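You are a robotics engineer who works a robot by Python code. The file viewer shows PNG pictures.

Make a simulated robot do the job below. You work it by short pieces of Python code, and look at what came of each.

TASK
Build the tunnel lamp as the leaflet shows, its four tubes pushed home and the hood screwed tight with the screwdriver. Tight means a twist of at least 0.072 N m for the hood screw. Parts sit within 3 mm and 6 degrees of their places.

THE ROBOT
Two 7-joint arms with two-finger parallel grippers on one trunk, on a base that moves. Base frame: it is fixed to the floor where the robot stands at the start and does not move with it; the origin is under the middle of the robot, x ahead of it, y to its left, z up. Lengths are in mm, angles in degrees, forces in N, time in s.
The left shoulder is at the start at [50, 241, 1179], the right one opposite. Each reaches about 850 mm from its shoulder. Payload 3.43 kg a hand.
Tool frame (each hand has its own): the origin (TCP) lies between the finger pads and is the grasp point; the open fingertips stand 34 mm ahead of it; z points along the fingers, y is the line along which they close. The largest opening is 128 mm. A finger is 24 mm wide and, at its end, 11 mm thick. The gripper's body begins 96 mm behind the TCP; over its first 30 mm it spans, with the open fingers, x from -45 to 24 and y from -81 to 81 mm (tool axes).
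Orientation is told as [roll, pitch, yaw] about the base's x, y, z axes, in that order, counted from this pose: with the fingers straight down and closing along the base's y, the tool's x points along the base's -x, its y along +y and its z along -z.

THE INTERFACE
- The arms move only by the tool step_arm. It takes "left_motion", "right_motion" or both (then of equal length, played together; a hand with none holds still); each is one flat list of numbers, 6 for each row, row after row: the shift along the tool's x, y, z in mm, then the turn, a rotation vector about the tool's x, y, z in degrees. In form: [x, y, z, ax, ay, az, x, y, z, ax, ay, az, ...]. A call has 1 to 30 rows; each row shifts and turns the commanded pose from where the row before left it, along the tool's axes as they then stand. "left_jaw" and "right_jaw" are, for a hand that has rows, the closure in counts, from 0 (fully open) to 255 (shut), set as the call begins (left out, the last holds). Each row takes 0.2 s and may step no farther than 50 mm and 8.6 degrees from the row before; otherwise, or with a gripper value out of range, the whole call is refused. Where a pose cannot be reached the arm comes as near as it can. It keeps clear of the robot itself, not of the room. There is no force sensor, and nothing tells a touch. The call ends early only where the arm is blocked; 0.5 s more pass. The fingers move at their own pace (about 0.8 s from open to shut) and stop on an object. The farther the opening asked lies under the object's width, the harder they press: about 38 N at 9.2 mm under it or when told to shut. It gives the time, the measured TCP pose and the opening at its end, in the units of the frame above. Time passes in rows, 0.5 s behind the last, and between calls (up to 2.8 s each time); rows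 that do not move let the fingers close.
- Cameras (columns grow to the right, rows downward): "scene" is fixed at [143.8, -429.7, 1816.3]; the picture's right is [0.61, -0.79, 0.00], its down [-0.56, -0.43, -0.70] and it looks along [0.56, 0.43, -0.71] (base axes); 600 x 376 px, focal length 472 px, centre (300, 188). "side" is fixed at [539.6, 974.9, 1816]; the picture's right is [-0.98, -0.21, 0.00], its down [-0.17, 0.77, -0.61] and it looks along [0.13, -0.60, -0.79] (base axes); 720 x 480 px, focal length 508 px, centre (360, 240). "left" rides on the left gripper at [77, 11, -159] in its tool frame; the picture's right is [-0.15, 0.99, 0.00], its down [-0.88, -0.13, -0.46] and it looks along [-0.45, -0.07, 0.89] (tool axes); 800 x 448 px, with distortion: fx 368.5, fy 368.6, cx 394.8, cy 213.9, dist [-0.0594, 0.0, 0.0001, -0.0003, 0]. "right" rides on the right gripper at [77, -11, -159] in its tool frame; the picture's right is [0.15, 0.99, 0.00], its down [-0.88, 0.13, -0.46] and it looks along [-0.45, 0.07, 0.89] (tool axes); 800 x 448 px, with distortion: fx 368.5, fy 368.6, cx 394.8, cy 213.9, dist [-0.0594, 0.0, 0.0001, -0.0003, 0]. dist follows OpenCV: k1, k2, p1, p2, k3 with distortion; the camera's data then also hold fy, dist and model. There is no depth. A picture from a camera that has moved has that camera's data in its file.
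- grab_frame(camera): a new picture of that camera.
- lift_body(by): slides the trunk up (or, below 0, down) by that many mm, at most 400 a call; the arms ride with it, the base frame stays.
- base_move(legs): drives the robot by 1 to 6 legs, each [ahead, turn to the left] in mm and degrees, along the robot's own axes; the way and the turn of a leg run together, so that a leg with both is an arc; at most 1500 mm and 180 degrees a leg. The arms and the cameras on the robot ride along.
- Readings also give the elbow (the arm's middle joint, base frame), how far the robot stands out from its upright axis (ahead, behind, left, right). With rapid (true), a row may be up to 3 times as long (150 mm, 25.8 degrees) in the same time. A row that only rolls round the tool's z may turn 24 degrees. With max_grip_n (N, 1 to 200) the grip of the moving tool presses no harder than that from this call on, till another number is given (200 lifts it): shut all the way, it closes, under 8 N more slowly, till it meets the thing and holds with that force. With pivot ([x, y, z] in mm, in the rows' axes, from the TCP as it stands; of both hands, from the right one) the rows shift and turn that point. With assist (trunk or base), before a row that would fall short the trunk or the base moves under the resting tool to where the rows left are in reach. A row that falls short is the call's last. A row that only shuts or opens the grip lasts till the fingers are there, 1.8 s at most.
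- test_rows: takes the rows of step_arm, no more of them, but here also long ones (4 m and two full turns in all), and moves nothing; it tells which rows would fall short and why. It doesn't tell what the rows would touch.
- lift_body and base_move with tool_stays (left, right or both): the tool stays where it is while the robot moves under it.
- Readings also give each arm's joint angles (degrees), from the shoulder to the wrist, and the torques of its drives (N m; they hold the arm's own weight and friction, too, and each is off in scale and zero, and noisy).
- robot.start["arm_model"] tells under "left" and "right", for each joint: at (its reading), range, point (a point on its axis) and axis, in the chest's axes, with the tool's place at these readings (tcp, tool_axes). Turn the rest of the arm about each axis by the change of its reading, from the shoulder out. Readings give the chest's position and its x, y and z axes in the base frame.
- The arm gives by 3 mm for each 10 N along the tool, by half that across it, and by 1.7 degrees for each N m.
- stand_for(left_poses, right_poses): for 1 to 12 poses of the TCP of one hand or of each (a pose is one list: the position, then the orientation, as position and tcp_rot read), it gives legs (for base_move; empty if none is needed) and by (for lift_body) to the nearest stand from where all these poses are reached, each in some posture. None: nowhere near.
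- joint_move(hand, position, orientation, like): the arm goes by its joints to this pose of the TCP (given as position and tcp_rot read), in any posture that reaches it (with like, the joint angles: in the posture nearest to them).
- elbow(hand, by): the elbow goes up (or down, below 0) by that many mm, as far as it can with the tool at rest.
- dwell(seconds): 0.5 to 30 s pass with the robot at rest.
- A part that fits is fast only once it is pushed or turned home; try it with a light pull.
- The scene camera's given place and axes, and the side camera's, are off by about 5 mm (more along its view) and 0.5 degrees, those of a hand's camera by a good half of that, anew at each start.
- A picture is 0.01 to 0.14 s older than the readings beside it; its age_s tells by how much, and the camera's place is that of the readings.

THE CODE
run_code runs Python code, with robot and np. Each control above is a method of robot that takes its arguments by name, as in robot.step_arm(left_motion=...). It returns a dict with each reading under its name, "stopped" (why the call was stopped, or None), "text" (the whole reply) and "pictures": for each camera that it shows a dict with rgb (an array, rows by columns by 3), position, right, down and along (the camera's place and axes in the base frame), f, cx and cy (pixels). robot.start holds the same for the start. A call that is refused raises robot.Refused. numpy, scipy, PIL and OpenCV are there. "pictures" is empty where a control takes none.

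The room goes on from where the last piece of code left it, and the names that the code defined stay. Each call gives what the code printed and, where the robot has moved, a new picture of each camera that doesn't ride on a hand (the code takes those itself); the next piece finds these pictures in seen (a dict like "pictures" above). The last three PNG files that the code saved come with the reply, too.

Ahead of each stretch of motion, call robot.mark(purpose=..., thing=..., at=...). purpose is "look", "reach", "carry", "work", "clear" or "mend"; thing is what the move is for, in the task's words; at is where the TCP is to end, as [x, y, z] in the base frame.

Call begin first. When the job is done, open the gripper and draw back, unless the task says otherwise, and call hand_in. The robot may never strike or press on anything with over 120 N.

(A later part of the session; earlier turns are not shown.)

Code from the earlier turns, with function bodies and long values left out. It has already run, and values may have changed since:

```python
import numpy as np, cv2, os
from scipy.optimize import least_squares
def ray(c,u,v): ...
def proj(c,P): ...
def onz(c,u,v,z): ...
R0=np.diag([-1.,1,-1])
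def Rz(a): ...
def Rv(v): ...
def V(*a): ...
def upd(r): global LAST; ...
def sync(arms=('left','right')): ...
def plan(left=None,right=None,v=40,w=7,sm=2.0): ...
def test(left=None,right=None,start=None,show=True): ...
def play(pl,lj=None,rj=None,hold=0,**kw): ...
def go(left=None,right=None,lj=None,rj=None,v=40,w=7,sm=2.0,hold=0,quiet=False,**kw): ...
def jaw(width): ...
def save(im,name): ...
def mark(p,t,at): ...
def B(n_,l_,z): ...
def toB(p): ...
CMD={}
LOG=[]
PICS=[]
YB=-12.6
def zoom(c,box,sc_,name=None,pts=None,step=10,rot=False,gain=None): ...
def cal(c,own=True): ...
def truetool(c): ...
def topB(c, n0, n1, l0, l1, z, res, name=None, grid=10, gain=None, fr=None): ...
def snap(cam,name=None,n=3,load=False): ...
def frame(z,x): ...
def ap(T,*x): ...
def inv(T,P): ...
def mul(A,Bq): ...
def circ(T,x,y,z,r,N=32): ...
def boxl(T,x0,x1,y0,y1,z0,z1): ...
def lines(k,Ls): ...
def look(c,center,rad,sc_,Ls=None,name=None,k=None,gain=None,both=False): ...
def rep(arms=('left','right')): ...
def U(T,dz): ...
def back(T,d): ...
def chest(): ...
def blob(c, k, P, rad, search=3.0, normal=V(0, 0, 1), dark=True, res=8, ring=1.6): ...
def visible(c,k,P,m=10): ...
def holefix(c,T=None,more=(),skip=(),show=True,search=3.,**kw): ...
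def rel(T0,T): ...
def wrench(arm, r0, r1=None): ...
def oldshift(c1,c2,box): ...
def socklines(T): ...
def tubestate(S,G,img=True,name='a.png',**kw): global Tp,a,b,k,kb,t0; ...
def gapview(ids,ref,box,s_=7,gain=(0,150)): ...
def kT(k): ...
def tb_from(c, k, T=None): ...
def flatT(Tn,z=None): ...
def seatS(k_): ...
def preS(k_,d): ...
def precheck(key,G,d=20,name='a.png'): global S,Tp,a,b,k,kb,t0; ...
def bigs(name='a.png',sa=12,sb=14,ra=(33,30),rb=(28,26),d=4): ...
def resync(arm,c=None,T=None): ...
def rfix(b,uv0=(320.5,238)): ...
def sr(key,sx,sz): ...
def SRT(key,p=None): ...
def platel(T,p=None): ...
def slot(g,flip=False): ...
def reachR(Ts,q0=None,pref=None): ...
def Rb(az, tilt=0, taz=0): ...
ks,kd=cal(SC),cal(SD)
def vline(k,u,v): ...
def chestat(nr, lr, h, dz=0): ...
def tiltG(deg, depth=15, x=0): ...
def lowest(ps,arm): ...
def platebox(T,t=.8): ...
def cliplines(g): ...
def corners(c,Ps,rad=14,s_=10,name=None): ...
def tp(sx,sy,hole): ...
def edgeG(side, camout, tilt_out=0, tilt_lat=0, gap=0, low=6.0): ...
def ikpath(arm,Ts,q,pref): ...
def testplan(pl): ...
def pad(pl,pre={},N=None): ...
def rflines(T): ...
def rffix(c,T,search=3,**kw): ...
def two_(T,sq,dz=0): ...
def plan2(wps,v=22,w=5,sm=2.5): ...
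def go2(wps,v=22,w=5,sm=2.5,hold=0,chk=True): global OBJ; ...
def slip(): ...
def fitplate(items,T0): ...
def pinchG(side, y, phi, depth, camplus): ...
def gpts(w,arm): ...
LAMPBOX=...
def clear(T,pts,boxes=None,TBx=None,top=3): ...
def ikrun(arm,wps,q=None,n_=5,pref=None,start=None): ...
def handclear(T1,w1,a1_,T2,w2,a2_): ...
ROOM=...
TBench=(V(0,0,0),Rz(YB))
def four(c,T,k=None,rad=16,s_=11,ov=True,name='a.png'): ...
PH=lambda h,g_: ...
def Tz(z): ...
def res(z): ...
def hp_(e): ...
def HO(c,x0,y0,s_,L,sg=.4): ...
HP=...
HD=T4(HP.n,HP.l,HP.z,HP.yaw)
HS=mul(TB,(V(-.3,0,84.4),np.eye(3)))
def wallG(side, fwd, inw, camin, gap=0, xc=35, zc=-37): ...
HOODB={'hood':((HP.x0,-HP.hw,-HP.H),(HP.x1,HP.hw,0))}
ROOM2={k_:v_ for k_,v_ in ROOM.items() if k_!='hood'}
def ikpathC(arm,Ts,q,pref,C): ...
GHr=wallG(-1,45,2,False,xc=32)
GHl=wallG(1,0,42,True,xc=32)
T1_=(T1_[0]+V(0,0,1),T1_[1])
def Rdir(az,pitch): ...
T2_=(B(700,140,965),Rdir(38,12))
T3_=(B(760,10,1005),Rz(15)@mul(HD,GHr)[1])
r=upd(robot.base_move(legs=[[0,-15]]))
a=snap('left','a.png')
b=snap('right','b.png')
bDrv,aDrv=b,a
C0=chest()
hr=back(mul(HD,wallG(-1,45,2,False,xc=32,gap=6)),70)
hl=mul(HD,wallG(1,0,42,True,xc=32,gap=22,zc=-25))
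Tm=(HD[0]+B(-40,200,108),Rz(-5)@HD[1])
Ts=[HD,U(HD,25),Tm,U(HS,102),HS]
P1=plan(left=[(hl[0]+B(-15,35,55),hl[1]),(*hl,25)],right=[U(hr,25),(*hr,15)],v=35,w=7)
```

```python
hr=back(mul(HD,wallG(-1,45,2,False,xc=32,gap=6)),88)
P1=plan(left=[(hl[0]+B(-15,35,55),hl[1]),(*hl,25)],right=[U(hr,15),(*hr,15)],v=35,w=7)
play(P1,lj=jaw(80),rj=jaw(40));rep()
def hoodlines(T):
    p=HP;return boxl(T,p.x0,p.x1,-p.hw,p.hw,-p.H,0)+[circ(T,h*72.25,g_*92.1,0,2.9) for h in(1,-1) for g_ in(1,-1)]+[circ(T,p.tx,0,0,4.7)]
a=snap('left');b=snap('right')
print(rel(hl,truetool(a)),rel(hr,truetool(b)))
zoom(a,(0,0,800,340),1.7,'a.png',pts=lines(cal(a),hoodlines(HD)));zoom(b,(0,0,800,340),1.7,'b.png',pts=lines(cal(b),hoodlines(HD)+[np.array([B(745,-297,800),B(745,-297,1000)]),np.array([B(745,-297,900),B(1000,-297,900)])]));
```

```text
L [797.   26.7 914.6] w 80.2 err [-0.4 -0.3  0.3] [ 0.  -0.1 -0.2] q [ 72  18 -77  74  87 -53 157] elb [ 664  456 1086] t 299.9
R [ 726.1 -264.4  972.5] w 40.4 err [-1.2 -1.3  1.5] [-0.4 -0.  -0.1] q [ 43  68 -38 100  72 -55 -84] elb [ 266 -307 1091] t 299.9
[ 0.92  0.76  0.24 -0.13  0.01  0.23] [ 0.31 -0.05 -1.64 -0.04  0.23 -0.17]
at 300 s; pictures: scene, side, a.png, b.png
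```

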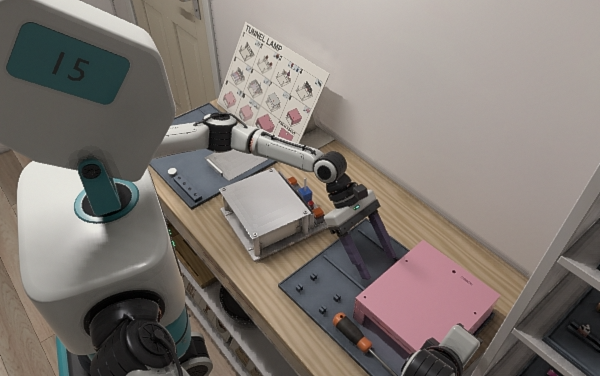

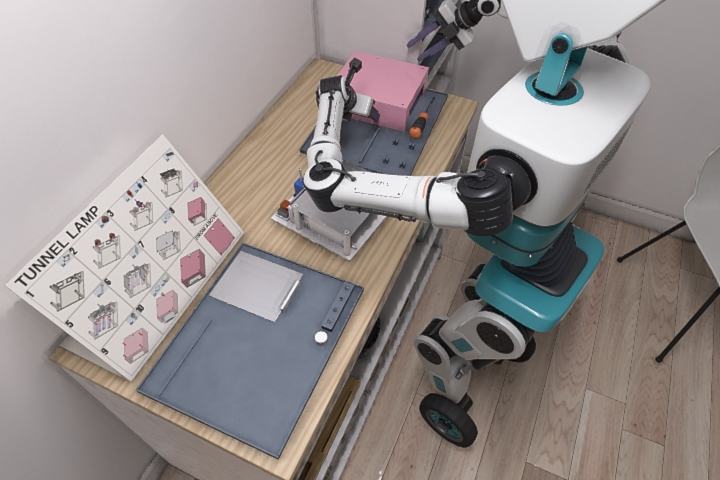

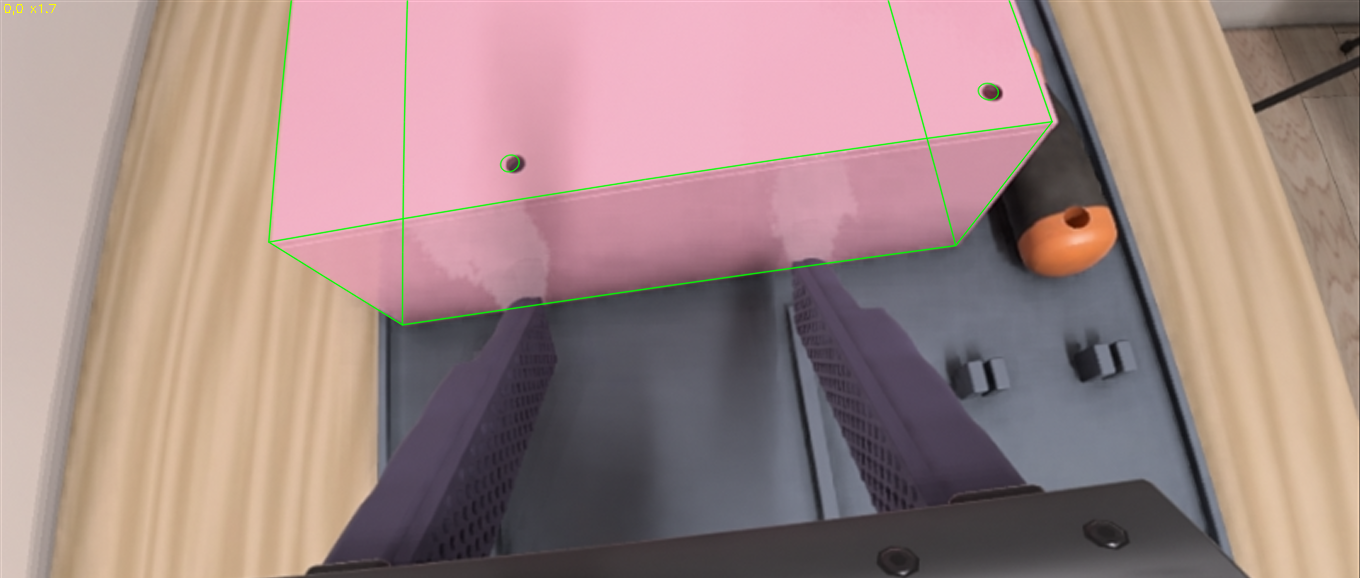

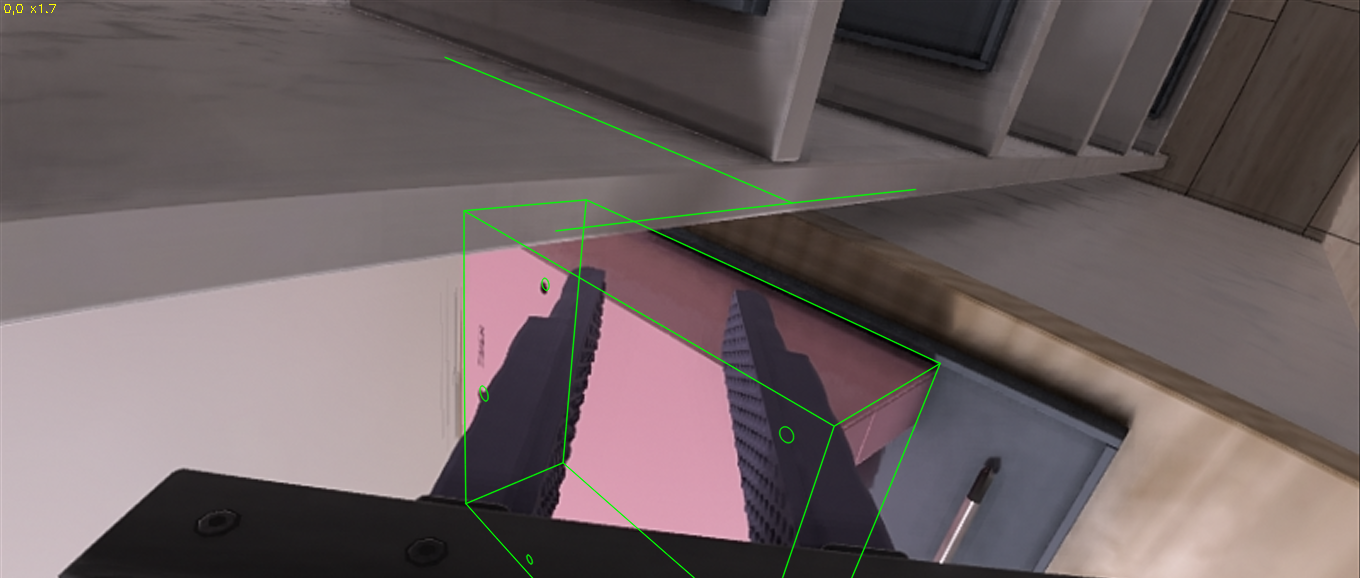

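```python
aH0,bH0=a,b;resync('left',a);resync('right',b)
def hw2(T,gl,gr): return mul(T,wallG(1,0,42,True,xc=32,gap=gl,zc=-38)),mul(T,wallG(-1,45,2,False,xc=32,gap=gr,zc=-37))
l1,r1=hw2(HD,3,3.5)
go(left=[l1],right=[r1],v=16)
rF=LAST;a=snap('left');b=snap('right');print(inv(HD,truetool(a)[0])-inv(HD,l1[0]),inv(HD,truetool(b)[0])-inv(HD,r1[0]))
l2,r2=hw2(HD,-8.5,-10)
go(left=[l2],right=[r2],v=3.5,hold=1)
print(wrench('left',rF),wrench('right',rF))
a1=snap('left','a.png',load=True);b1=snap('right','b.png',load=True)
```

```text
L [798.6   8.4 902.3] w 80.2 err [0.2 0.4 1. ] [ 0.  -0.1 -0.2] q [ 71  14 -78  70  87 -51 155] elb [ 661  440 1085] t 301.8
R [ 788.3 -254.2  908.2] w 40.4 err [-0.7 -0.  -0.6] [-0.4 -0.  -0.1] q [ 45  54 -43  86  65 -51 -89] elb [ 322 -282 1053] t 301.8
[0.36 0.16 0.19] [-0.72  0.58 -0.21]
L [801.5   4.7 899.4] w 80.2 err [ 2.4  8.2 -1.9] [ 1.  -0.  -0.2] q [ 72  13 -78  67  87 -52 155] elb [ 661  427 1084] t 303.3
R [ 786.3 -250.7  909.3] w 40.4 err [ -2.  -10.    0.5] [-1.1 -0.1 -1.1] q [ 45  53 -43  88  62 -52 -85] elb [ 320 -281 1048] t 303.3
[-1.8  14.8  -0.2  -0.16 -0.12  0.06] [  4.6  -15.6   -0.7    0.03   0.33   0.06]
at 303 s; pictures: scene, side, a.png, b.png
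```

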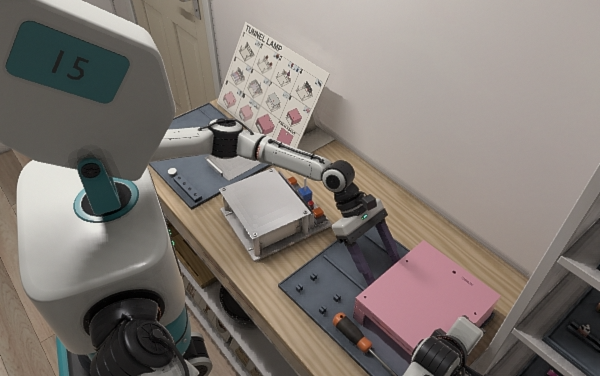

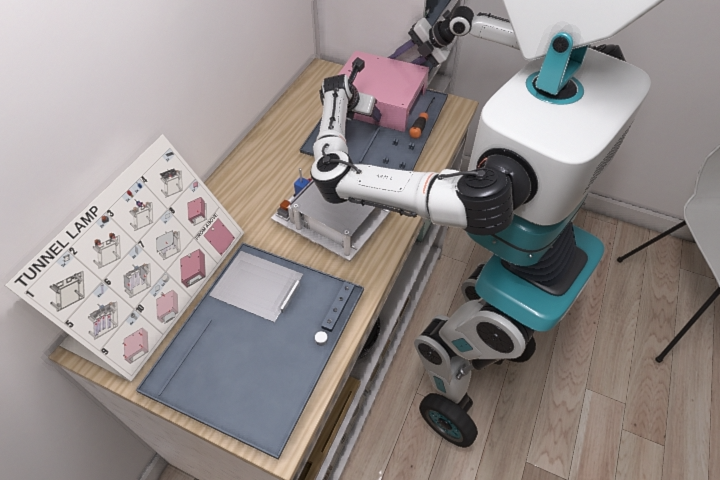

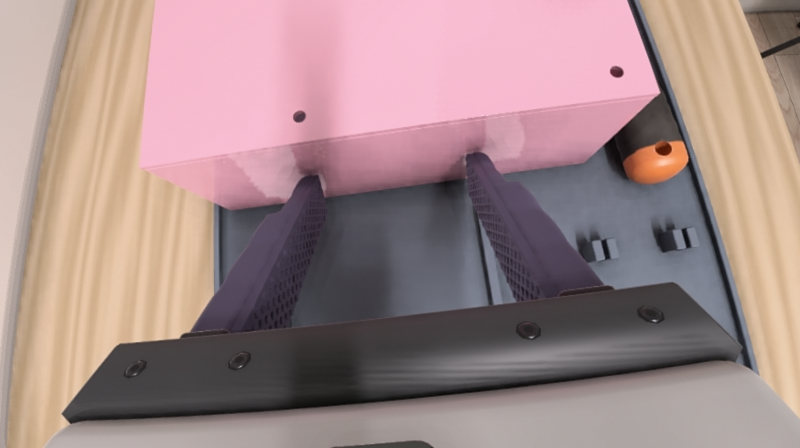

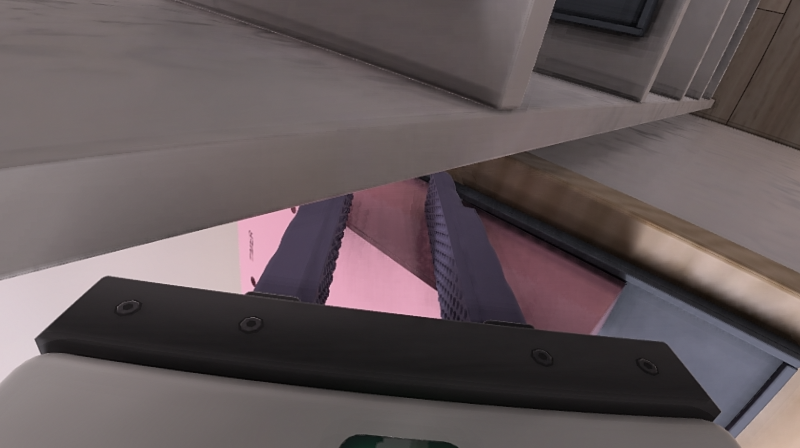

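```python
l3=mul(HD,wallG(1,0,42,True,xc=32,gap=-10.8,zc=-38));r3=mul(HD,wallG(-1,45,3,False,xc=32,gap=-12.3,zc=-37))
mark('carry','hood',mul(HS,GHl)[0])
go(left=[l3,U(l3,11)],right=[r3,U(r3,11)],v=3.5,hold=1)
print(wrench('left',rF),wrench('right',rF))
a=snap('left','a.png',load=True);b=snap('right','b.png',load=True);a2,b2=a,b
def slip2(a0,b0): print('left view',oldshift(a0,a,(289,107,310,127)),oldshift(a0,a,(604,60,630,84)),'right view',oldshift(b0,b,(243,226,258,262)))
slip2(a1,b1)
```

```text
L [801.7   4.2 910.5] w 80.2 err [ 2.5  9.9 -1.8] [ 1.4 -0.1 -0.1] q [ 73  13 -78  68  87 -53 156] elb [ 663  430 1091] t 304.9
R [ 787.3 -252.   918.7] w 40.4 err [ -1.  -13.1  -0.9] [-1.2 -0.1 -1.5] q [ 46  54 -42  88  63 -53 -86] elb [ 321 -282 1055] t 304.9
[-3.1  19.7  -0.3  -0.2  -0.29  0.22] [  5.5  -19.5   -2.5   -0.01   0.29   0.1 ]
left view (array([45.89,  0.12], dtype=float32), 0.26) (array([-3.2 , -4.41], dtype=float32), 0.04) right view (array([-3.84,  1.73], dtype=float32), 0.23)
at 305 s; pictures: scene, side, a.png, b.png
```

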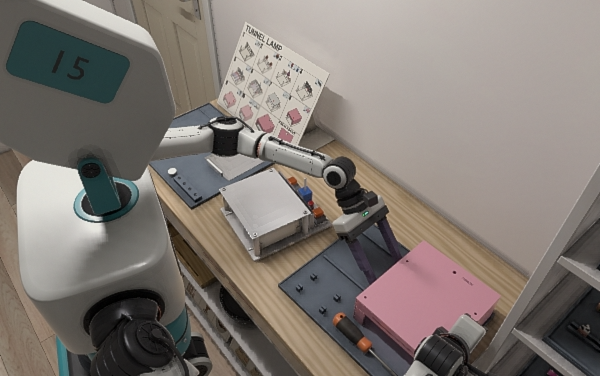

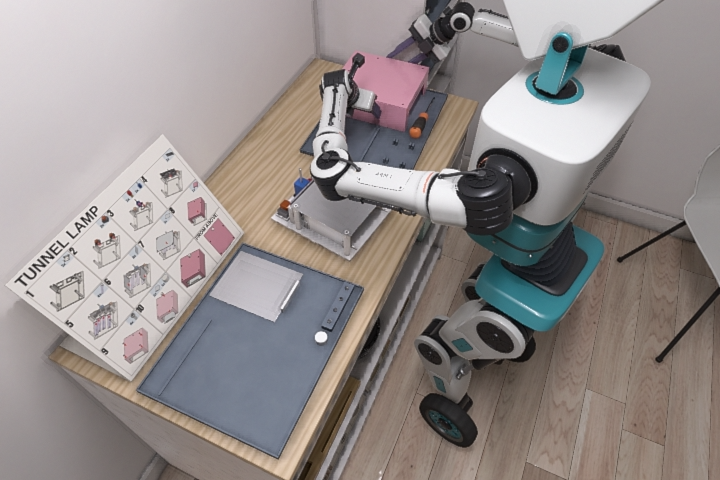

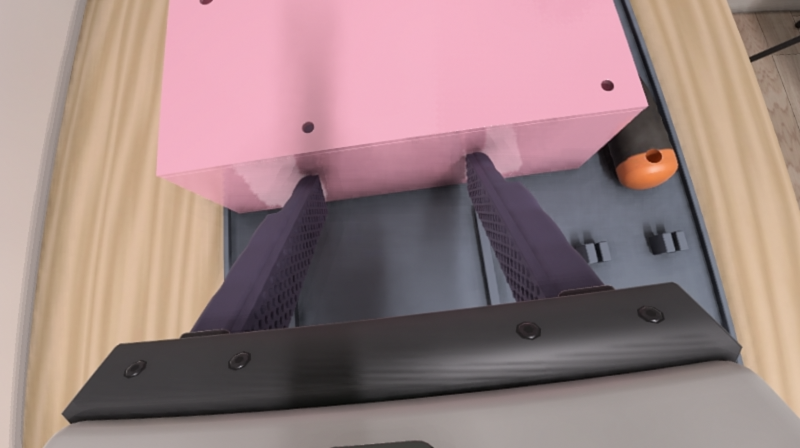

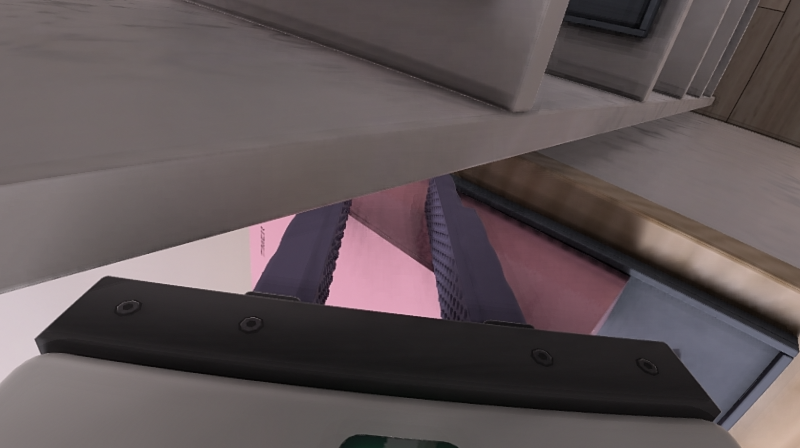

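```python
sc=snap('scene');sd=snap('side')
def hoodpose(c,T,search=5,k=None,pri=(3,3,6,1,1,1)):
    k=k or cal(c);ob=[]
    for h in(1,-1):
        for g_ in(1,-1):
            P=V(h*72.25,g_*92.1,0)
            if visible(c,k,ap(T,P),8):
                uv,mx,_=blob(c,k,ap(T,P),2.8,search)
                if mx>25: ob.append((P,uv))
    return ob
for nm,c in(('before',a1),('after',a2)):
    ob=hoodpose(c,HD);k_=cal(c)
    r=least_squares(lambda z:np.r_[np.concatenate([(proj(k_,ap((HD[0]+HD[1]@z[:3],HD[1]@Rv([0,0,z[3]])),P))[0]-uv)/.3 for P,uv in ob]),z/V(5,5,10,2)],np.zeros(4));print(nm,len(ob),r.x)
print([ (l_['clock'],np.round(l_['left_joint torques'],1).tolist(),np.round(l_['right_joint torques'],1).tolist()) for l_ in LOG[-12:] if 'left_joint torques' in l_])
save(np.hstack([look(sd,ap(HD,30,0,-40),(60,50),6,hoodlines(HD)),look(sc,ap(HD,30,0,-40),(75,75),4,hoodlines(HD))]),'a.png')
```

```text
before 2 [-1.18  0.16 -0.51 -0.33]
after 2 [-1.45 -0.53 -0.9  -0.29]
[(281.1, [9.0, 5.1, 6.6, 1.0, 1.1, 0.2, -0.1], [14.7, 3.2, 5.7, 2.9, 1.3, 0.3, -0.0]), (282.3, [8.9, 5.6, 6.0, 1.1, 0.9, 0.2, 0.0], [14.6, 2.8, 6.1, 2.7, 1.6, 0.4, -0.0]), (286.8, [12.4, 0.9, 6.0, -0.9, 0.0, -0.0, -0.0], [6.5, 2.9, 3.5, 7.4, 0.1, 1.2, -0.1]), (287.9, [12.9, 0.4, 5.9, -1.0, 0.0, -0.0, -0.0], [6.4, 2.7, 3.6, 7.2, 0.1, 1.4, -0.1]), (289.2, [12.9, 0.5, 5.8, -1.0, 0.0, -0.1, 0.0], [6.5, 2.9, 3.3, 7.5, 0.2, 1.2, -0.0]), (290.2, [12.9, 0.7, 6.0, -1.0, 0.0, -0.0, -0.0], [5.5, 3.1, 2.9, 6.3, 0.1, 0.9, -0.1]), (293.3, [12.7, 0.8, 5.9, -1.2, 0.1, -0.0, -0.0], [9.2, 4.4, 4.9, 2.2, -0.5, 0.7, -0.0]), (294.9, [12.4, 0.7, 5.8, -1.0, 0.0, -0.0, -0.0], [10.0, 4.5, 4.6, 2.1, -0.4, 0.7, -0.0]), (299.9, [15.2, 0.5, 6.0, 1.7, 0.2, 0.7, 0.0], [10.3, 6.9, 5.9, 2.3, -0.0, 0.9, -0.1]), (301.8, [15.2, -0.4, 6.0, 1.8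, 0.3, 0.6, 0.0], [13.2, 5.4, 5.3, 3.3, -0.0, 1.0, -0.1]), (303.3, [17.3, -7.2, 7.8, 3.8, 1.1, 2.9, 0.1], [10.9, -2.2, 2.7, 9.9, 2.8, 1.1, -0.1]), (304.9, [17.6, -9.4, 8.8, 4.0, 1.4, 3.7, 0.0], [11.5, -4.1, 2.8, 11.8, 3.6, 1.3, -0.1])]
at 305 s; pictures: a.png
```

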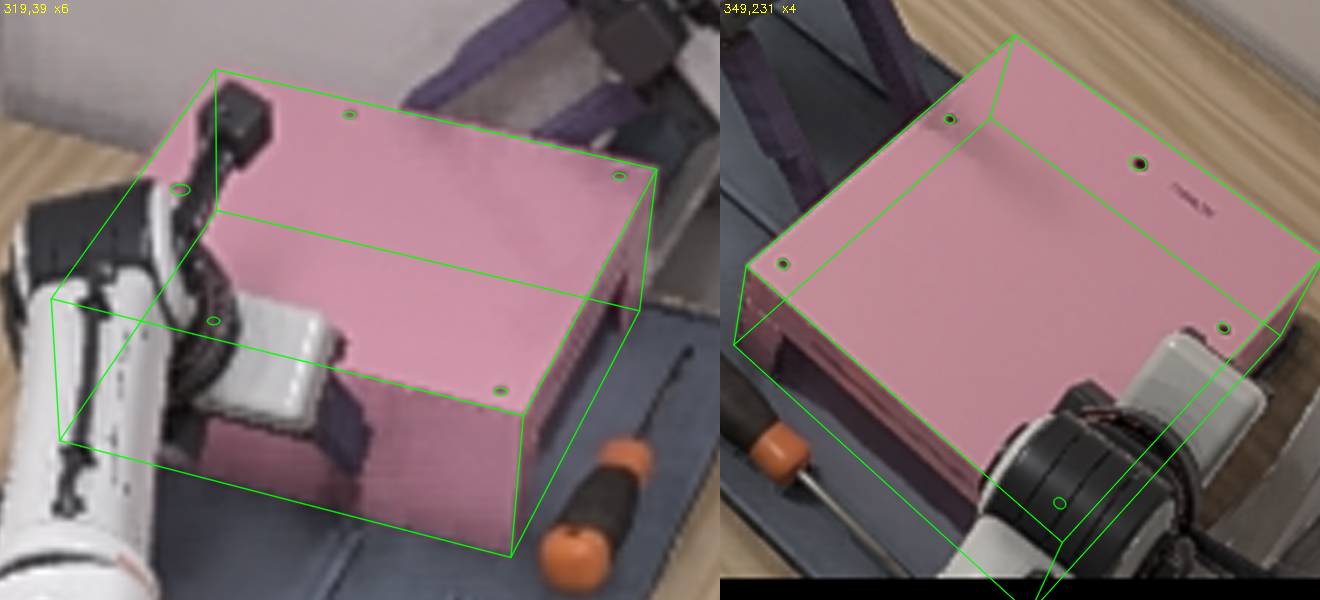

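```python
topB(aDrv,700,930,-50,170,846,4,'a.png',grid=20);topB(PICS[160],700,930,-50,170,846,4,'b.png',grid=20)
print(inv(HD,onz(cal(aH0),787/1.7,308/1.7,846)))
# shelf edge from the right camera's two views
ls=[]
for c,uv in((bH0,[(0,325/1.7),(650/1.7,231/1.7),(1160/1.7,168/1.7)]),(b1,[(0,279),(430,174),(710,108)])):
    k_=cal(c);ds=[toB(ray(k_,u,v)[1])[:2] for u,v in uv];o=toB(k_['position'])[:2];print(o,[np.degrees(np.arctan2(d[1],d[0])).round(2) for d in ds]);ls.append((o,ds[1]/np.linalg.norm(ds[1])))
o2,d2=vline(kd,300+588/5,320/5)
for o,d in ls: t=np.linalg.solve(np.c_[d,-d2],o2-o);print(o+d*t[0])
t=np.linalg.solve(np.c_[ls[0][1],-ls[1][1]],ls[1][0]-ls[0][0]);print(ls[0][0]+ls[0][1]*t[0])
```

```text
[-13.12 125.07 -76.05]
[ 627.64 -351.23] [np.float64(25.89), np.float64(26.24), np.float64(26.78)]
[ 686.12 -334.2 ] [np.float64(34.36), np.float64(34.71), np.float64(36.69)]
[ 743.32 -294.2 ]
[ 743.42 -294.51]
[ 745.21 -293.27]
at 305 s; pictures: a.png, b.png
```

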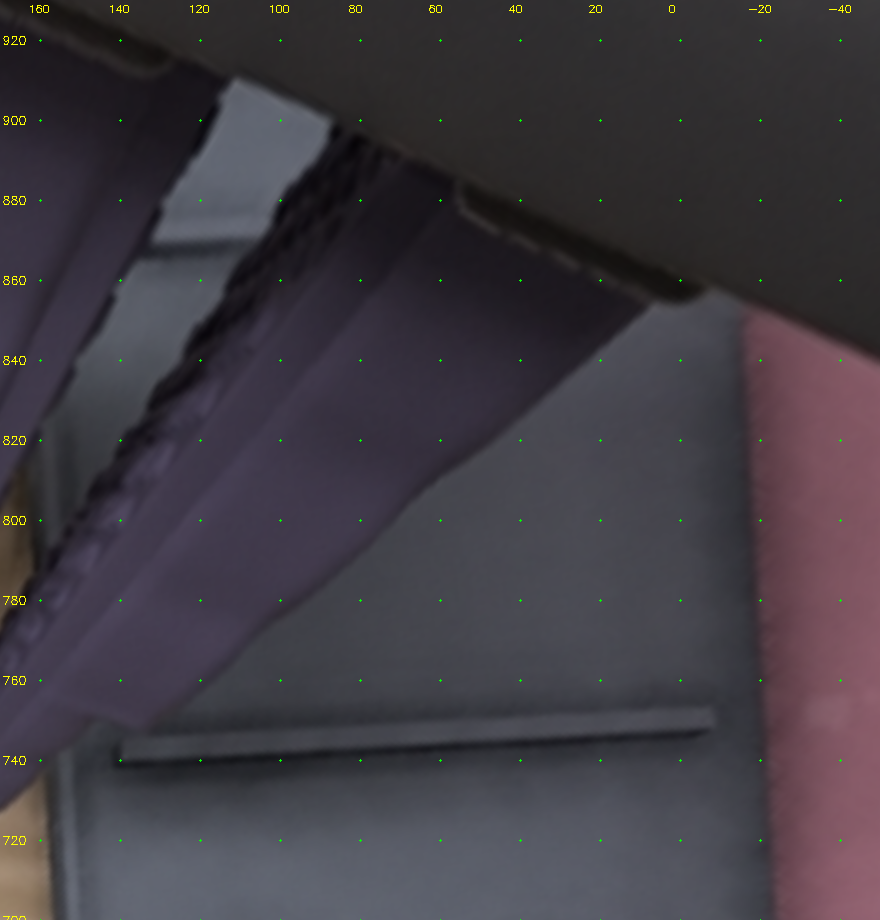

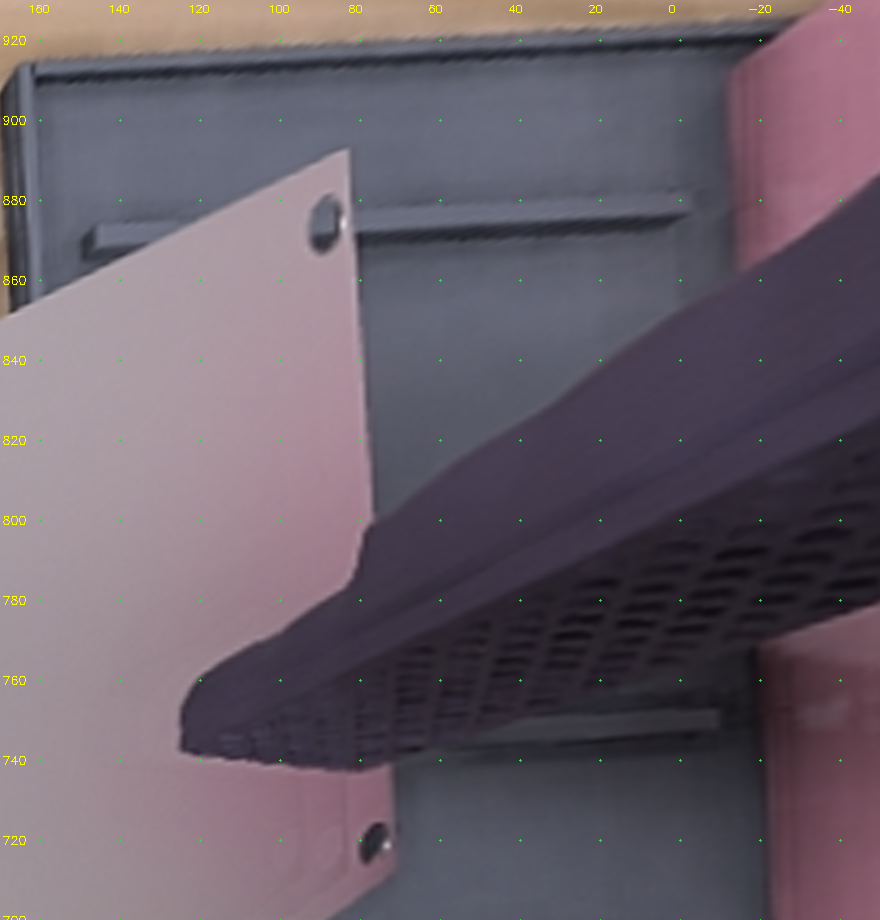

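```python
ROOM2['shelf']=((743,-900,0),(1100,-294,2000));ROOM['shelf']=ROOM2['shelf']
def padG(side,w,rho,tau,gap=0,zc=-19,xc=33):
    # tool in the hood's frame; the tip edge of the outer finger's pad lies on the wall y=side*hw
    R=Rv([0,-tau,0])@Rv([-side*rho,0,0])@R0
    return (V(xc,side*(HP.hw+gap),zc)-R@V(0,side*w/2,34),R)
WL,WR=66,118
GPl=lambda gap=0,dz=0,ex=0:padG(1,WL,23+ex,12,gap,-18.5+dz)
GPr=lambda gap=0,dz=0,ex=0:padG(-1,WR,15+ex,22,gap,-19.5+dz)
HD1=mul(HD,(V(-1.4,15.5,0),Rz(-.3)));I0=(V(0,0,0),np.eye(3))
for G_,w_,s_ in((GPl(),WL,1),(GPr(),WR,-1)): print('inner tip',[ap(G_,x,-s_*w_/2,34).round(1) for x in(-12,12)],'outer',[ap(G_,x,s_*w_/2,34).round(1) for x in(-12,12)],'cam',ap(G_,77,11*s_,-159).round())
print('hands',handclear(GPl(),WL,'left',GPr(),WR,'right'))
print(clear(mul(HD1,GPr(5,0,1.3)),np.vstack([gpts(WR,'right'),[(x,-81,z) for x in(-24,24) for z in(-96,-110)]]),ROOM2,TBench,2))
Tm=(HD1[0]+B(-40,190,108),Rz(-5)@HD[1]);Ts=[HD1,U(HD1,25),Tm,U(HS,102),HS]
ikpathC('right',[mul(T,GPr()) for T in Ts],V(70,60,-80,80,90,-60,0),V(70,40,-80,100),C0)
ikpathC('left',[mul(T,GPl()) for T in Ts],V(80,0,-85,60,90,-60,70),V(75,30,-80,90),C0)
Tb_=back(CMD['right'],90);Tb_=(Tb_[0]+B(0,0,0),Tb_[1])
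test(left=[U(mul(HD1,GPl(20)),60),U(mul(HD1,GPl(20)),60)]+[mul(T,GPl(-9)) for T in Ts],right=[Tb_,U(mul(HD1,GPr(5)),60)]+[mul(T,GPr(-9)) for T in Ts])
```

```text
inner tip [array([39.4, 44.2,  9.2]), array([15.9, 44.2,  4.2])] outer [array([ 44.7, 105. , -16. ]), array([ 21.3, 105. , -21. ])] cam [-81. 160. 148.]
inner tip [array([32.7,  9. , 13.3]), array([10.4,  9. ,  4.3])] outer [array([  44.1, -105. ,  -15. ]), array([  21.9, -105. ,  -24. ])] cam [-113. -109.  136.]
hands 13
[(3.3, 'shelf', [24, -81, -110]), (52.2, 'tray', [12, -70, 34])]
   [ 790. -174.  947.] [ 80  45 -76  71  94 -71   2] miss 0 elbow [ 409. -269. 1142.]
   [ 790. -174.  972.] [ 82  45 -75  71  94 -74   3] miss 0 elbow [ 410. -269. 1150.]
   [ 745.   15. 1055.] [ 89  37 -73  99  86 -81  46] miss 0 elbow [ 448. -242. 1182.]
   [ 703.  273. 1053.] [ 92  -2 -76  94  72 -88  85] miss 0 elbow [ 547.  -61. 1193.]
   [703. 273. 951.] [ 79  -1 -83  96  59 -82  86] miss 0 elbow [ 542.  -65. 1122.]
   [791. -29. 947.] [ 86  -1 -88  61  78 -66  80] miss 0 elbow [ 657.  350. 1160.]
   [791. -29. 972.] [ 86  -2 -82  61  75 -70  79] miss 0 elbow [ 657.  349. 1160.]
   [ 759.  159. 1055.] [ 89  33 -72 102  85 -82  79] miss 0 elbow [ 666.  536. 1179.]
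   [ 733.  415. 1052.] [ 83  80 -65 117 106 -82  43] miss 0 elbow [ 513.  730. 1179.]
   [733. 415. 950.] [ 75  83 -77 120  97 -65  39] miss 0 elbow [ 501.  736. 1168.]
every row is in reach
at 305 s; pictures: scene, side
```

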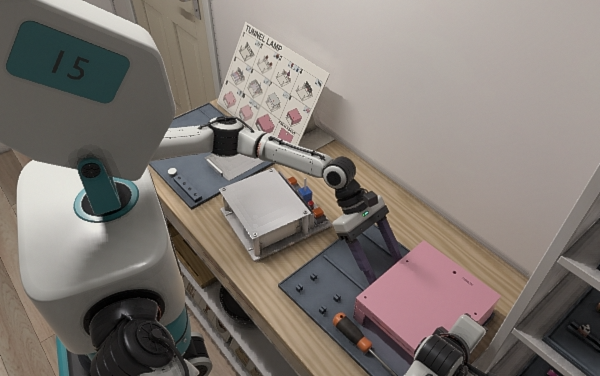

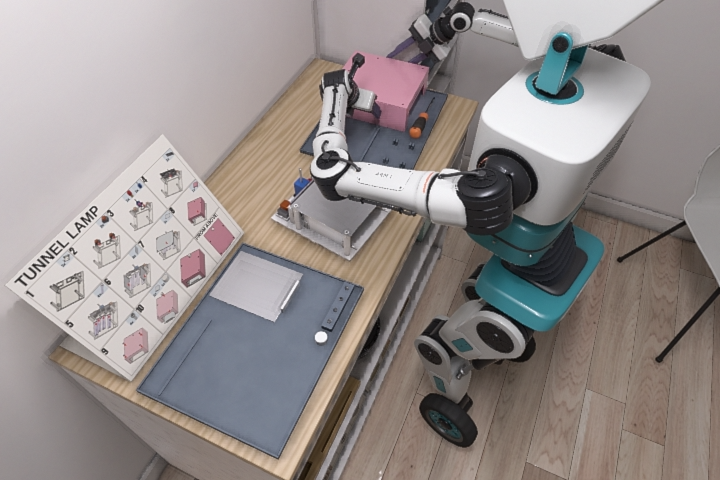

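```python
cS=snap('scene');cD=snap('side');cL=snap('left',load=True);cR=snap('right',load=True)
zoom(cS,(150,60,520,376),3,'s.png');zoom(cD,(150,100,600,420),2.6,'d.png')
save(np.vstack([cL['rgb'],cR['rgb']]),'h.png');rep()
print(ROOM2.keys() if 'ROOM2' in globals() else None);print(ROOM2);print(HOODB);print(LAMPBOX)
```

```text
L [801.7   4.2 910.5] w 80.2 err [ 2.5  9.9 -1.8] [ 1.4 -0.1 -0.1] q [ 73  13 -78  68  87 -53 156] elb [ 663  430 1091] t 304.9
R [ 787.3 -252.   918.7] w 40.4 err [ -1.  -13.1  -0.9] [-1.2 -0.1 -1.5] q [ 46  54 -42  88  63 -53 -86] elb [ 321 -282 1055] t 304.9
dict_keys(['tray', 'bench', 'shelf', 'driver', 'holders', 'rails'])
{'tray': ((599, -255, 830), (921, 161, 843)), 'bench': ((525, -263, 700), (1093, 1200, 835.5)), 'shelf': ((743, -900, 0), (1100, -294, 2000)), 'driver': ((628, -125, 838), (663, -5, 873)), 'holders': ((626, 22, 838), (688, 107, 852)), 'rails': ((725, -5, 838), (900, 148, 846.5))}
{'hood': ((np.float64(-87.72766190527426), np.float64(-104.96538249607583), np.float64(-84.27227784044456)), (np.float64(151.23925069533573), np.float64(104.96538249607583), 0))}
{'base': ((-88, -104, -6), (152, 104, 6)), 'wall': ((78, -91, 0), (101, 91, 74)), 'rear': ((100, -95, 0), (150, 95, 52)), 'shaft': ((125, -4, 0), (132, 4, 96)), 'srL': ((-61, 79, 0), (61, 82, 73)), 'srR': ((-61, -82, 0), (61, -79, 73)), 'tubeM': ((-67, -34, 52), (60, 34, 66.5)), 'capM': ((58, -36, 50), (80, 36, 69.5)), 'tubeO': ((-67, -71, 34), (60, 71, 48.5)), 'capO': ((58, -73, 32), (80, 73, 51.5)), 'post11': ((65.0, 84.69999999999999, 0), (79.80000000000001, 99.5, 82)), 'post1-1': ((65.0, -99.5, 0), (79.80000000000001, -84.69999999999999, 82)), 'post-11': ((-79.80000000000001, 84.69999999999999, 0), (-65.0, 99.5, 82)), 'post-1-1': ((-79.80000000000001, -99.5, 0), (-65.0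, -84.69999999999999, 82))}
at 305 s; pictures: s.png, d.png, h.png
```

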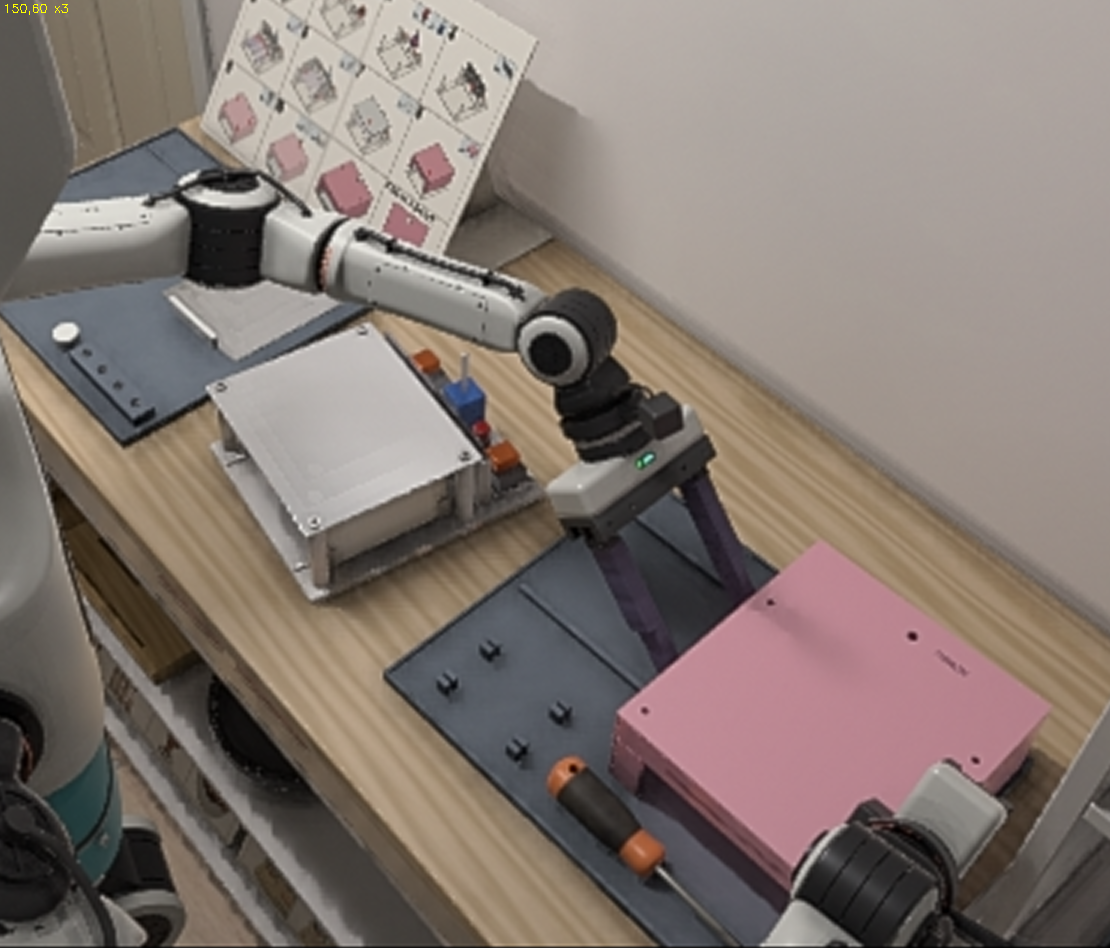

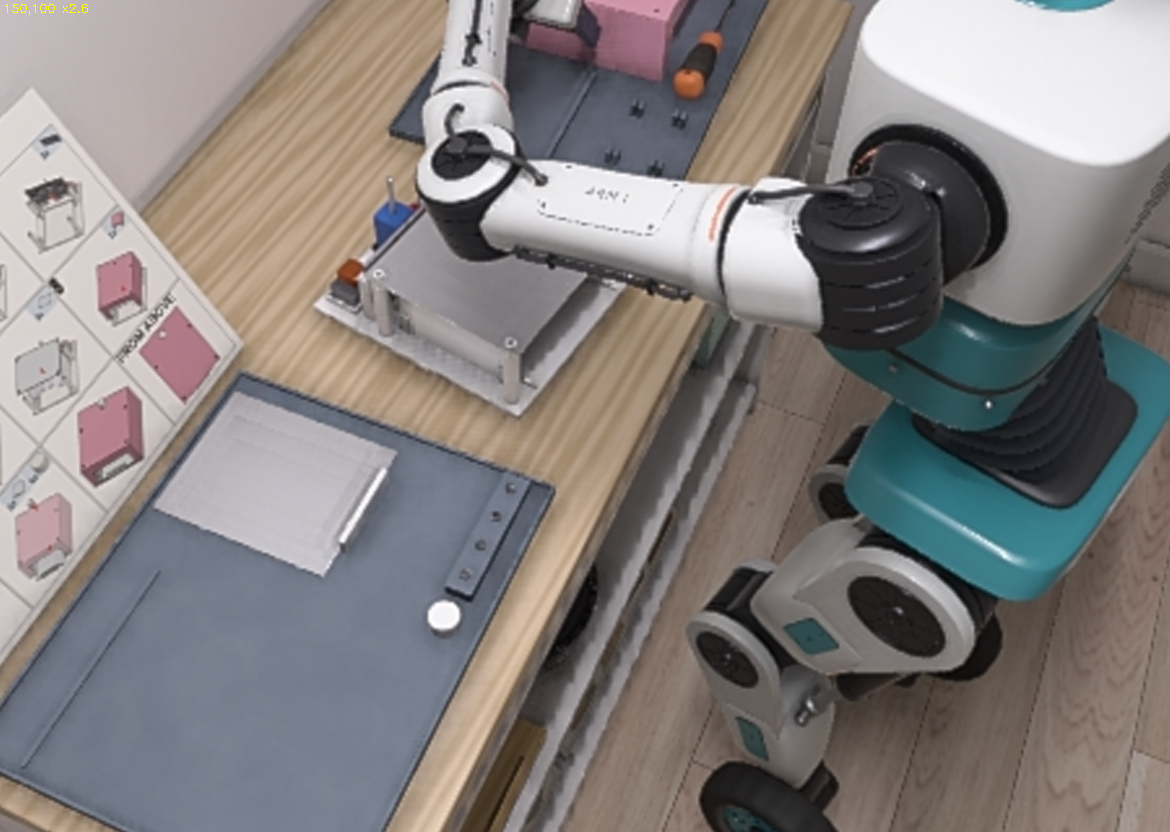

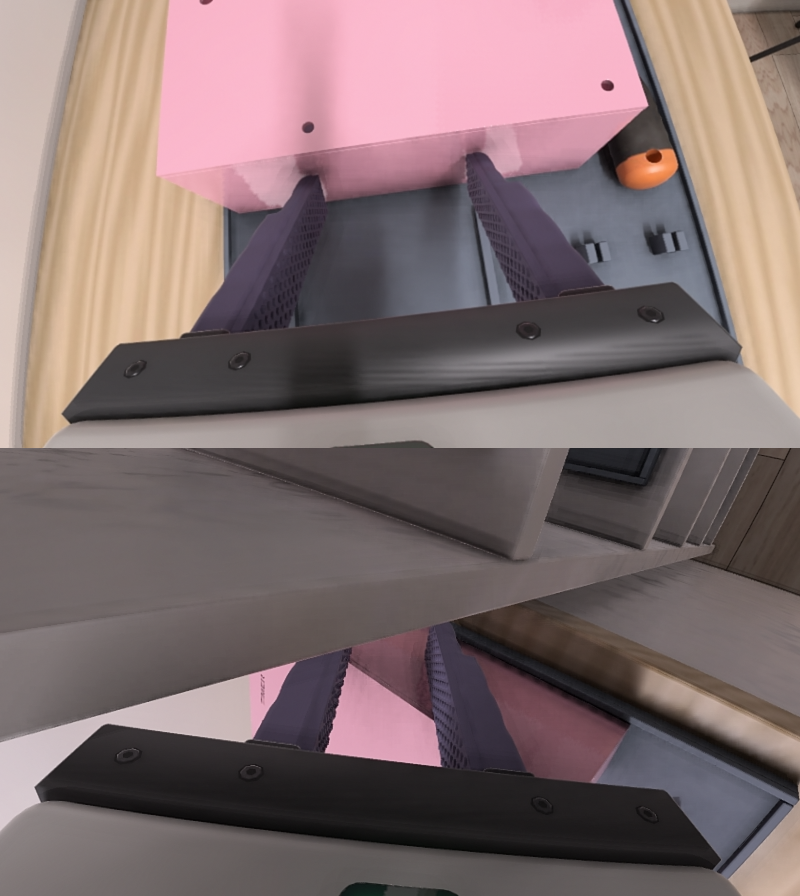

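```python
HD1=mul(HD,(V(-1.4,15.5,0),Rz(-.3)))
ey=HD[1][:,1]
def chk(pl,ws,HDx,every=1,room=ROOM2):
    N=max(len(x) for x in pl.values())
    for i in range(0,N,every):
        s=f'{i:2d} '
        Ts={}
        for a_ in pl:
            T=pl[a_][min(i,len(pl[a_])-1)];Ts[a_]=T;w_=ws[a_](i) if callable(ws[a_]) else ws[a_];P=gpts(w_,a_)
            s+=f"{a_[0]} {toB(T[0]).round().astype(int)} room {clear(T,P,room,TBench,1)[0]} hood {clear(T,P,HOODB,HDx,1)[0][0]} | "
        if len(Ts)==2: s+='hands %d'%handclear(Ts['left'],ws['left'](i) if callable(ws['left']) else ws['left'],'left',Ts['right'],ws['right'](i) if callable(ws['right']) else ws['right'],'right')
        print(s)
for rho,tau,gap,zc,w_ in[(15,22,3,-19.5,118),(16.3,22,3,-19.5,118),(14,22,3,-17.5,118),(14,26,3,-16.5,118),(14,30,3,-15,118),(13,15,3,-18,124),(13,10,3,-19.5,124)]:
    T=mul(HD1,padG(-1,w_,rho,tau,gap,zc));P=gpts(w_,'right');Pi=P[(P[:,1]>0)&(P[:,2]>-90)]
    Tl=mul(HD1,GPl(4,0,1.3))
    print(rho,tau,gap,clear(T,P,ROOM2,TBench,1),'inner',clear(T,Pi,HOODB,HD1,1)[0][0],'hands',handclear(Tl,WL,'left',T,w_,'right'))
```

```text
15 22 3 [(11.2, 'shelf', [4, -70, -140])] inner 4.3 hands 21
16.3 22 3 [(7.5, 'shelf', [4, -70, -140])] inner 6.7 hands 23
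14 22 3 [(14.1, 'shelf', [4, -70, -140])] inner 4.5 hands 20
14 26 3 [(14.0, 'shelf', [-6, -70, -140])] inner 3.9 hands 21
14 30 3 [(13.9, 'shelf', [-15, -70, -140])] inner 3.7 hands 20
13 15 3 [(13.8, 'shelf', [-5, -45, -280])] inner 5.8 hands 14
13 10 3 [(13.9, 'shelf', [-5, -45, -280])] inner 5.9 hands 14
at 305 s; pictures: none, as the robot has not moved
```

```python
GPr=lambda gap=0,dz=0,ex=0:padG(-1,WR,14+ex,23,gap,-17.5+dz)
sh=lambda T,d:(T[0]+d,T[1])
L1=sh(CMD['left'],ey*16);R1=sh(CMD['right'],ey*16)
L2=sh(L1,ey*17);R2=sh(R1,-ey*17)
L3=back(L2,52);R3=back(R2,95)
Lh=mul(HD1,GPl(9,34,1.2));Rh=mul(HD1,GPr(0,34,1.0))
Rm=sh(mul(HD1,padG(-1,WR,4,40,-6,30,xc=-25)),V(0,0,0))
sv=dict(CMD);CMD['left']=L1;CMD['right']=R1
pl=plan(left=[L2,L3,Lh],right=[R2,R3,Rm,Rh],v=30,w=7)
CMD.update(sv)
chk(pl,{'left':WL,'right':WR},HD1)
```

```text
0 l [798  16 913] room (32.9, 'rails', [-12, 33, 34]) hood -4.5 | r [ 787 -229  921] room (3.6, 'tray', [12, 70, 34]) hood -6.7 | hands 201
 1 l [797  31 920] room (40.3, 'rails', [-12, 33, 34]) hood 10.7 | r [ 778 -239  930] room (13.1, 'tray', [12, 70, 34]) hood 2.7 | hands 226
 2 l [796  48 936] room (56.2, 'rails', [-12, 44, 34]) hood 28.0 | r [ 759 -244  949] room (20.4, 'shelf', [24, -70, -96]) hood 6.6 | hands 248
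 3 l [795  58 949] room (67.7, 'rails', [-12, 44, 34]) hood 37.9 | r [ 739 -246  970] room (26.8, 'shelf', [24, -70, -96]) hood 8.1 | hands 262
 4 l [795  56 953] room (69.8, 'rails', [-12, 44, 34]) hood 36.5 | r [ 725 -246  983] room (30.9, 'shelf', [12, -79, -57]) hood 4.2 | hands 262
 5 l [795  52 955] room (68.9, 'rails', [-12, 44, 34]) hood 31.9 | r [ 722 -241  986] room (28.7, 'shelf', [12, -79, -57]) hood -6.6 | hands 251
 6 l [795  47 957] room (68.2, 'rails', [-12, 44, 34]) hood 28.8 | r [ 722 -234  986] room (26.5, 'shelf', [12, -79, -57]) hood -6.4 | hands 236
 7 l [794  42 958] room (67.7, 'rails', [-12, 44, 34]) hood 26.9 | r [ 722 -228  985] room (24.8, 'shelf', [12, -79, -48]) hood -6.5 | hands 221
 8 l [794  38 960] room (67.5, 'rails', [-12, 44, 34]) hood 25.3 | r [ 723 -221  985] room (23.5, 'shelf', [12, -79, -48]) hood -7.1 | hands 206
 9 l [794  33 962] room (67.6, 'rails', [-12, 44, 34]) hood 23.9 | r [ 723 -215  985] room (23.2, 'shelf', [12, -79, -38]) hood -5.1 | hands 192
10 l [793  28 964] room (67.9, 'rails', [-12, 44, 34]) hood 22.9 | r [ 723 -208  984] room (23.2, 'shelf', [12, -79, -38]) hood -2.3 | hands 174
11 l [793  23 965] room (68.6, 'rails', [-12, 44, 34]) hood 23.3 | r [ 723 -202  984] room (24.4, 'shelf', [12, -79, -29]) hood 1.0 | hands 155
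12 l [793  19 967] room (69.6, 'rails', [-12, 44, 34]) hood 25.8 | r [ 723 -195  983] room (26.7, 'shelf', [12, -79, -19]) hood 4.8 | hands 137
13 l [793  14 969] room (70.9, 'rails', [-12, 44, 34]) hood 27.1 | r [ 724 -189  983] room (29.8, 'shelf', [12, -79, -19]) hood 9.0 | hands 120
14 l [792   9 971] room (72.5, 'rails', [-12, 44, 34]) hood 25.4 | r [ 724 -182  982] room (34.1, 'shelf', [12, -79, -9]) hood 13.6 | hands 102
15 l [792   5 972] room (74.5, 'rails', [-12, 44, 34]) hood 23.6 | r [ 724 -176  982] room (39.7, 'shelf', [12, -79, 0]) hood 18.6 | hands 86
16 l [792   0 974] room (76.8, 'rails', [-12, 44, 34]) hood 21.7 | r [ 724 -169  982] room (46.5, 'shelf', [12, -79, 10]) hood 23.7 | hands 70
17 l [792  -5 976] room (78.9, 'rails', [12, 44, 34]) hood 19.8 | r [ 729 -165  981] room (49.5, 'shelf', [-12, -79, -19]) hood 22.8 | hands 54
18 l [791  -9 978] room (80.3, 'rails', [12, 44, 34]) hood 18.1 | r [ 745 -166  982] room (42.4, 'shelf', [-12, -79, -57]) hood 18.5 | hands 37
19 l [791 -14 979] room (82.1, 'rails', [12, 44, 34]) hood 16.6 | r [ 767 -170  982] room (26.4, 'shelf', [-12, -79, -96]) hood 14.9 | hands 25
20 l [791 -18 981] room (83.6, 'rails', [12, 44, 34]) hood 15.9 | r [ 783 -173  983] room (17.1, 'shelf', [-6, -70, -140]) hood 12.5 | hands 23
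21 l [791 -19 981] room (84.1, 'rails', [12, 44, 34]) hood 15.8 | r [ 789 -174  983] room (14.1, 'shelf', [4, -70, -140]) hood 11.8 | hands 23
at 305 s; pictures: none, as the robot has not moved
```

```python
R3=U(back(R2,95),14)
mark('mend','hood',R1[0])
go(left=[L1],right=[R1],v=5,sm=2)
print(wrench('left',rF),wrench('right',rF))
pl=plan(left=[L2,L3],right=[R2,R3],v=26,w=7)
chk(pl,{'left':80,'right':40},HD1);testplan(pl)
cL=snap('left',load=True);cS=snap('scene')
look(cL,HD1[0],230,1.5,hoodlines(HD1),'a.png');look(cS,HD1[0],200,5,hoodlines(HD1),'b.png')
```

```text
L [802.   19.1 912.3] w 80.2 err [3.8 8.9 0. ] [ 1.1 -0.  -0.3] q [ 72  16 -77  71  86 -53 156] elb [ 664  443 1088] t 306.5
R [ 787.2 -235.7  920.2] w 40.4 err [ -0.3 -12.7   0.6] [-1.2 -0.1 -1.5] q [ 46  53 -43  90  61 -54 -83] elb [ 324 -279 1052] t 306.5
[-1.   16.8   0.6   0.15  0.   -0.05] [  3.6  -19.7   -0.4   -0.02   0.16   0.  ]
 0 l [798  14 912] room (32.5, 'rails', [-12, 40, 34]) hood -7.0 | r [ 787 -229  920] room (22.8, 'shelf', [107, -35, -145]) hood -7.5 | hands 195
 1 l [798  23 914] room (34.0, 'rails', [-12, 40, 34]) hood 2.7 | r [ 782 -238  928] room (23.2, 'shelf', [24, -70, -129]) hood 1.5 | hands 215
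 2 l [797  34 920] room (40.5, 'rails', [-12, 40, 34]) hood 13.6 | r [ 768 -243  944] room (20.4, 'shelf', [24, -70, -118]) hood 5.7 | hands 229
 3 l [796  44 930] room (50.6, 'rails', [-12, 40, 34]) hood 22.9 | r [ 753 -245  963] room (20.5, 'shelf', [24, -70, -96]) hood 7.0 | hands 240
 4 l [796  53 941] room (60.9, 'rails', [-12, 40, 34]) hood 32.2 | r [ 737 -247  982] room (27.8, 'shelf', [24, -70, -96]) hood 16.5 | hands 251
 5 l [796  60 948] room (68.6, 'rails', [-12, 40, 34]) hood 40.2 | r [ 726 -248  996] room (33.8, 'shelf', [12, -40, -19]) hood 29.9 | hands 261
 6 l [795  62 951] room (71.1, 'rails', [-12, 40, 34]) hood 43.0 | r [ 722 -249 1001] room (33.7, 'shelf', [12, -40, -19]) hood 34.5 | hands 264
every row is in reach
at 307 s; pictures: scene, side, a.png, b.png
```

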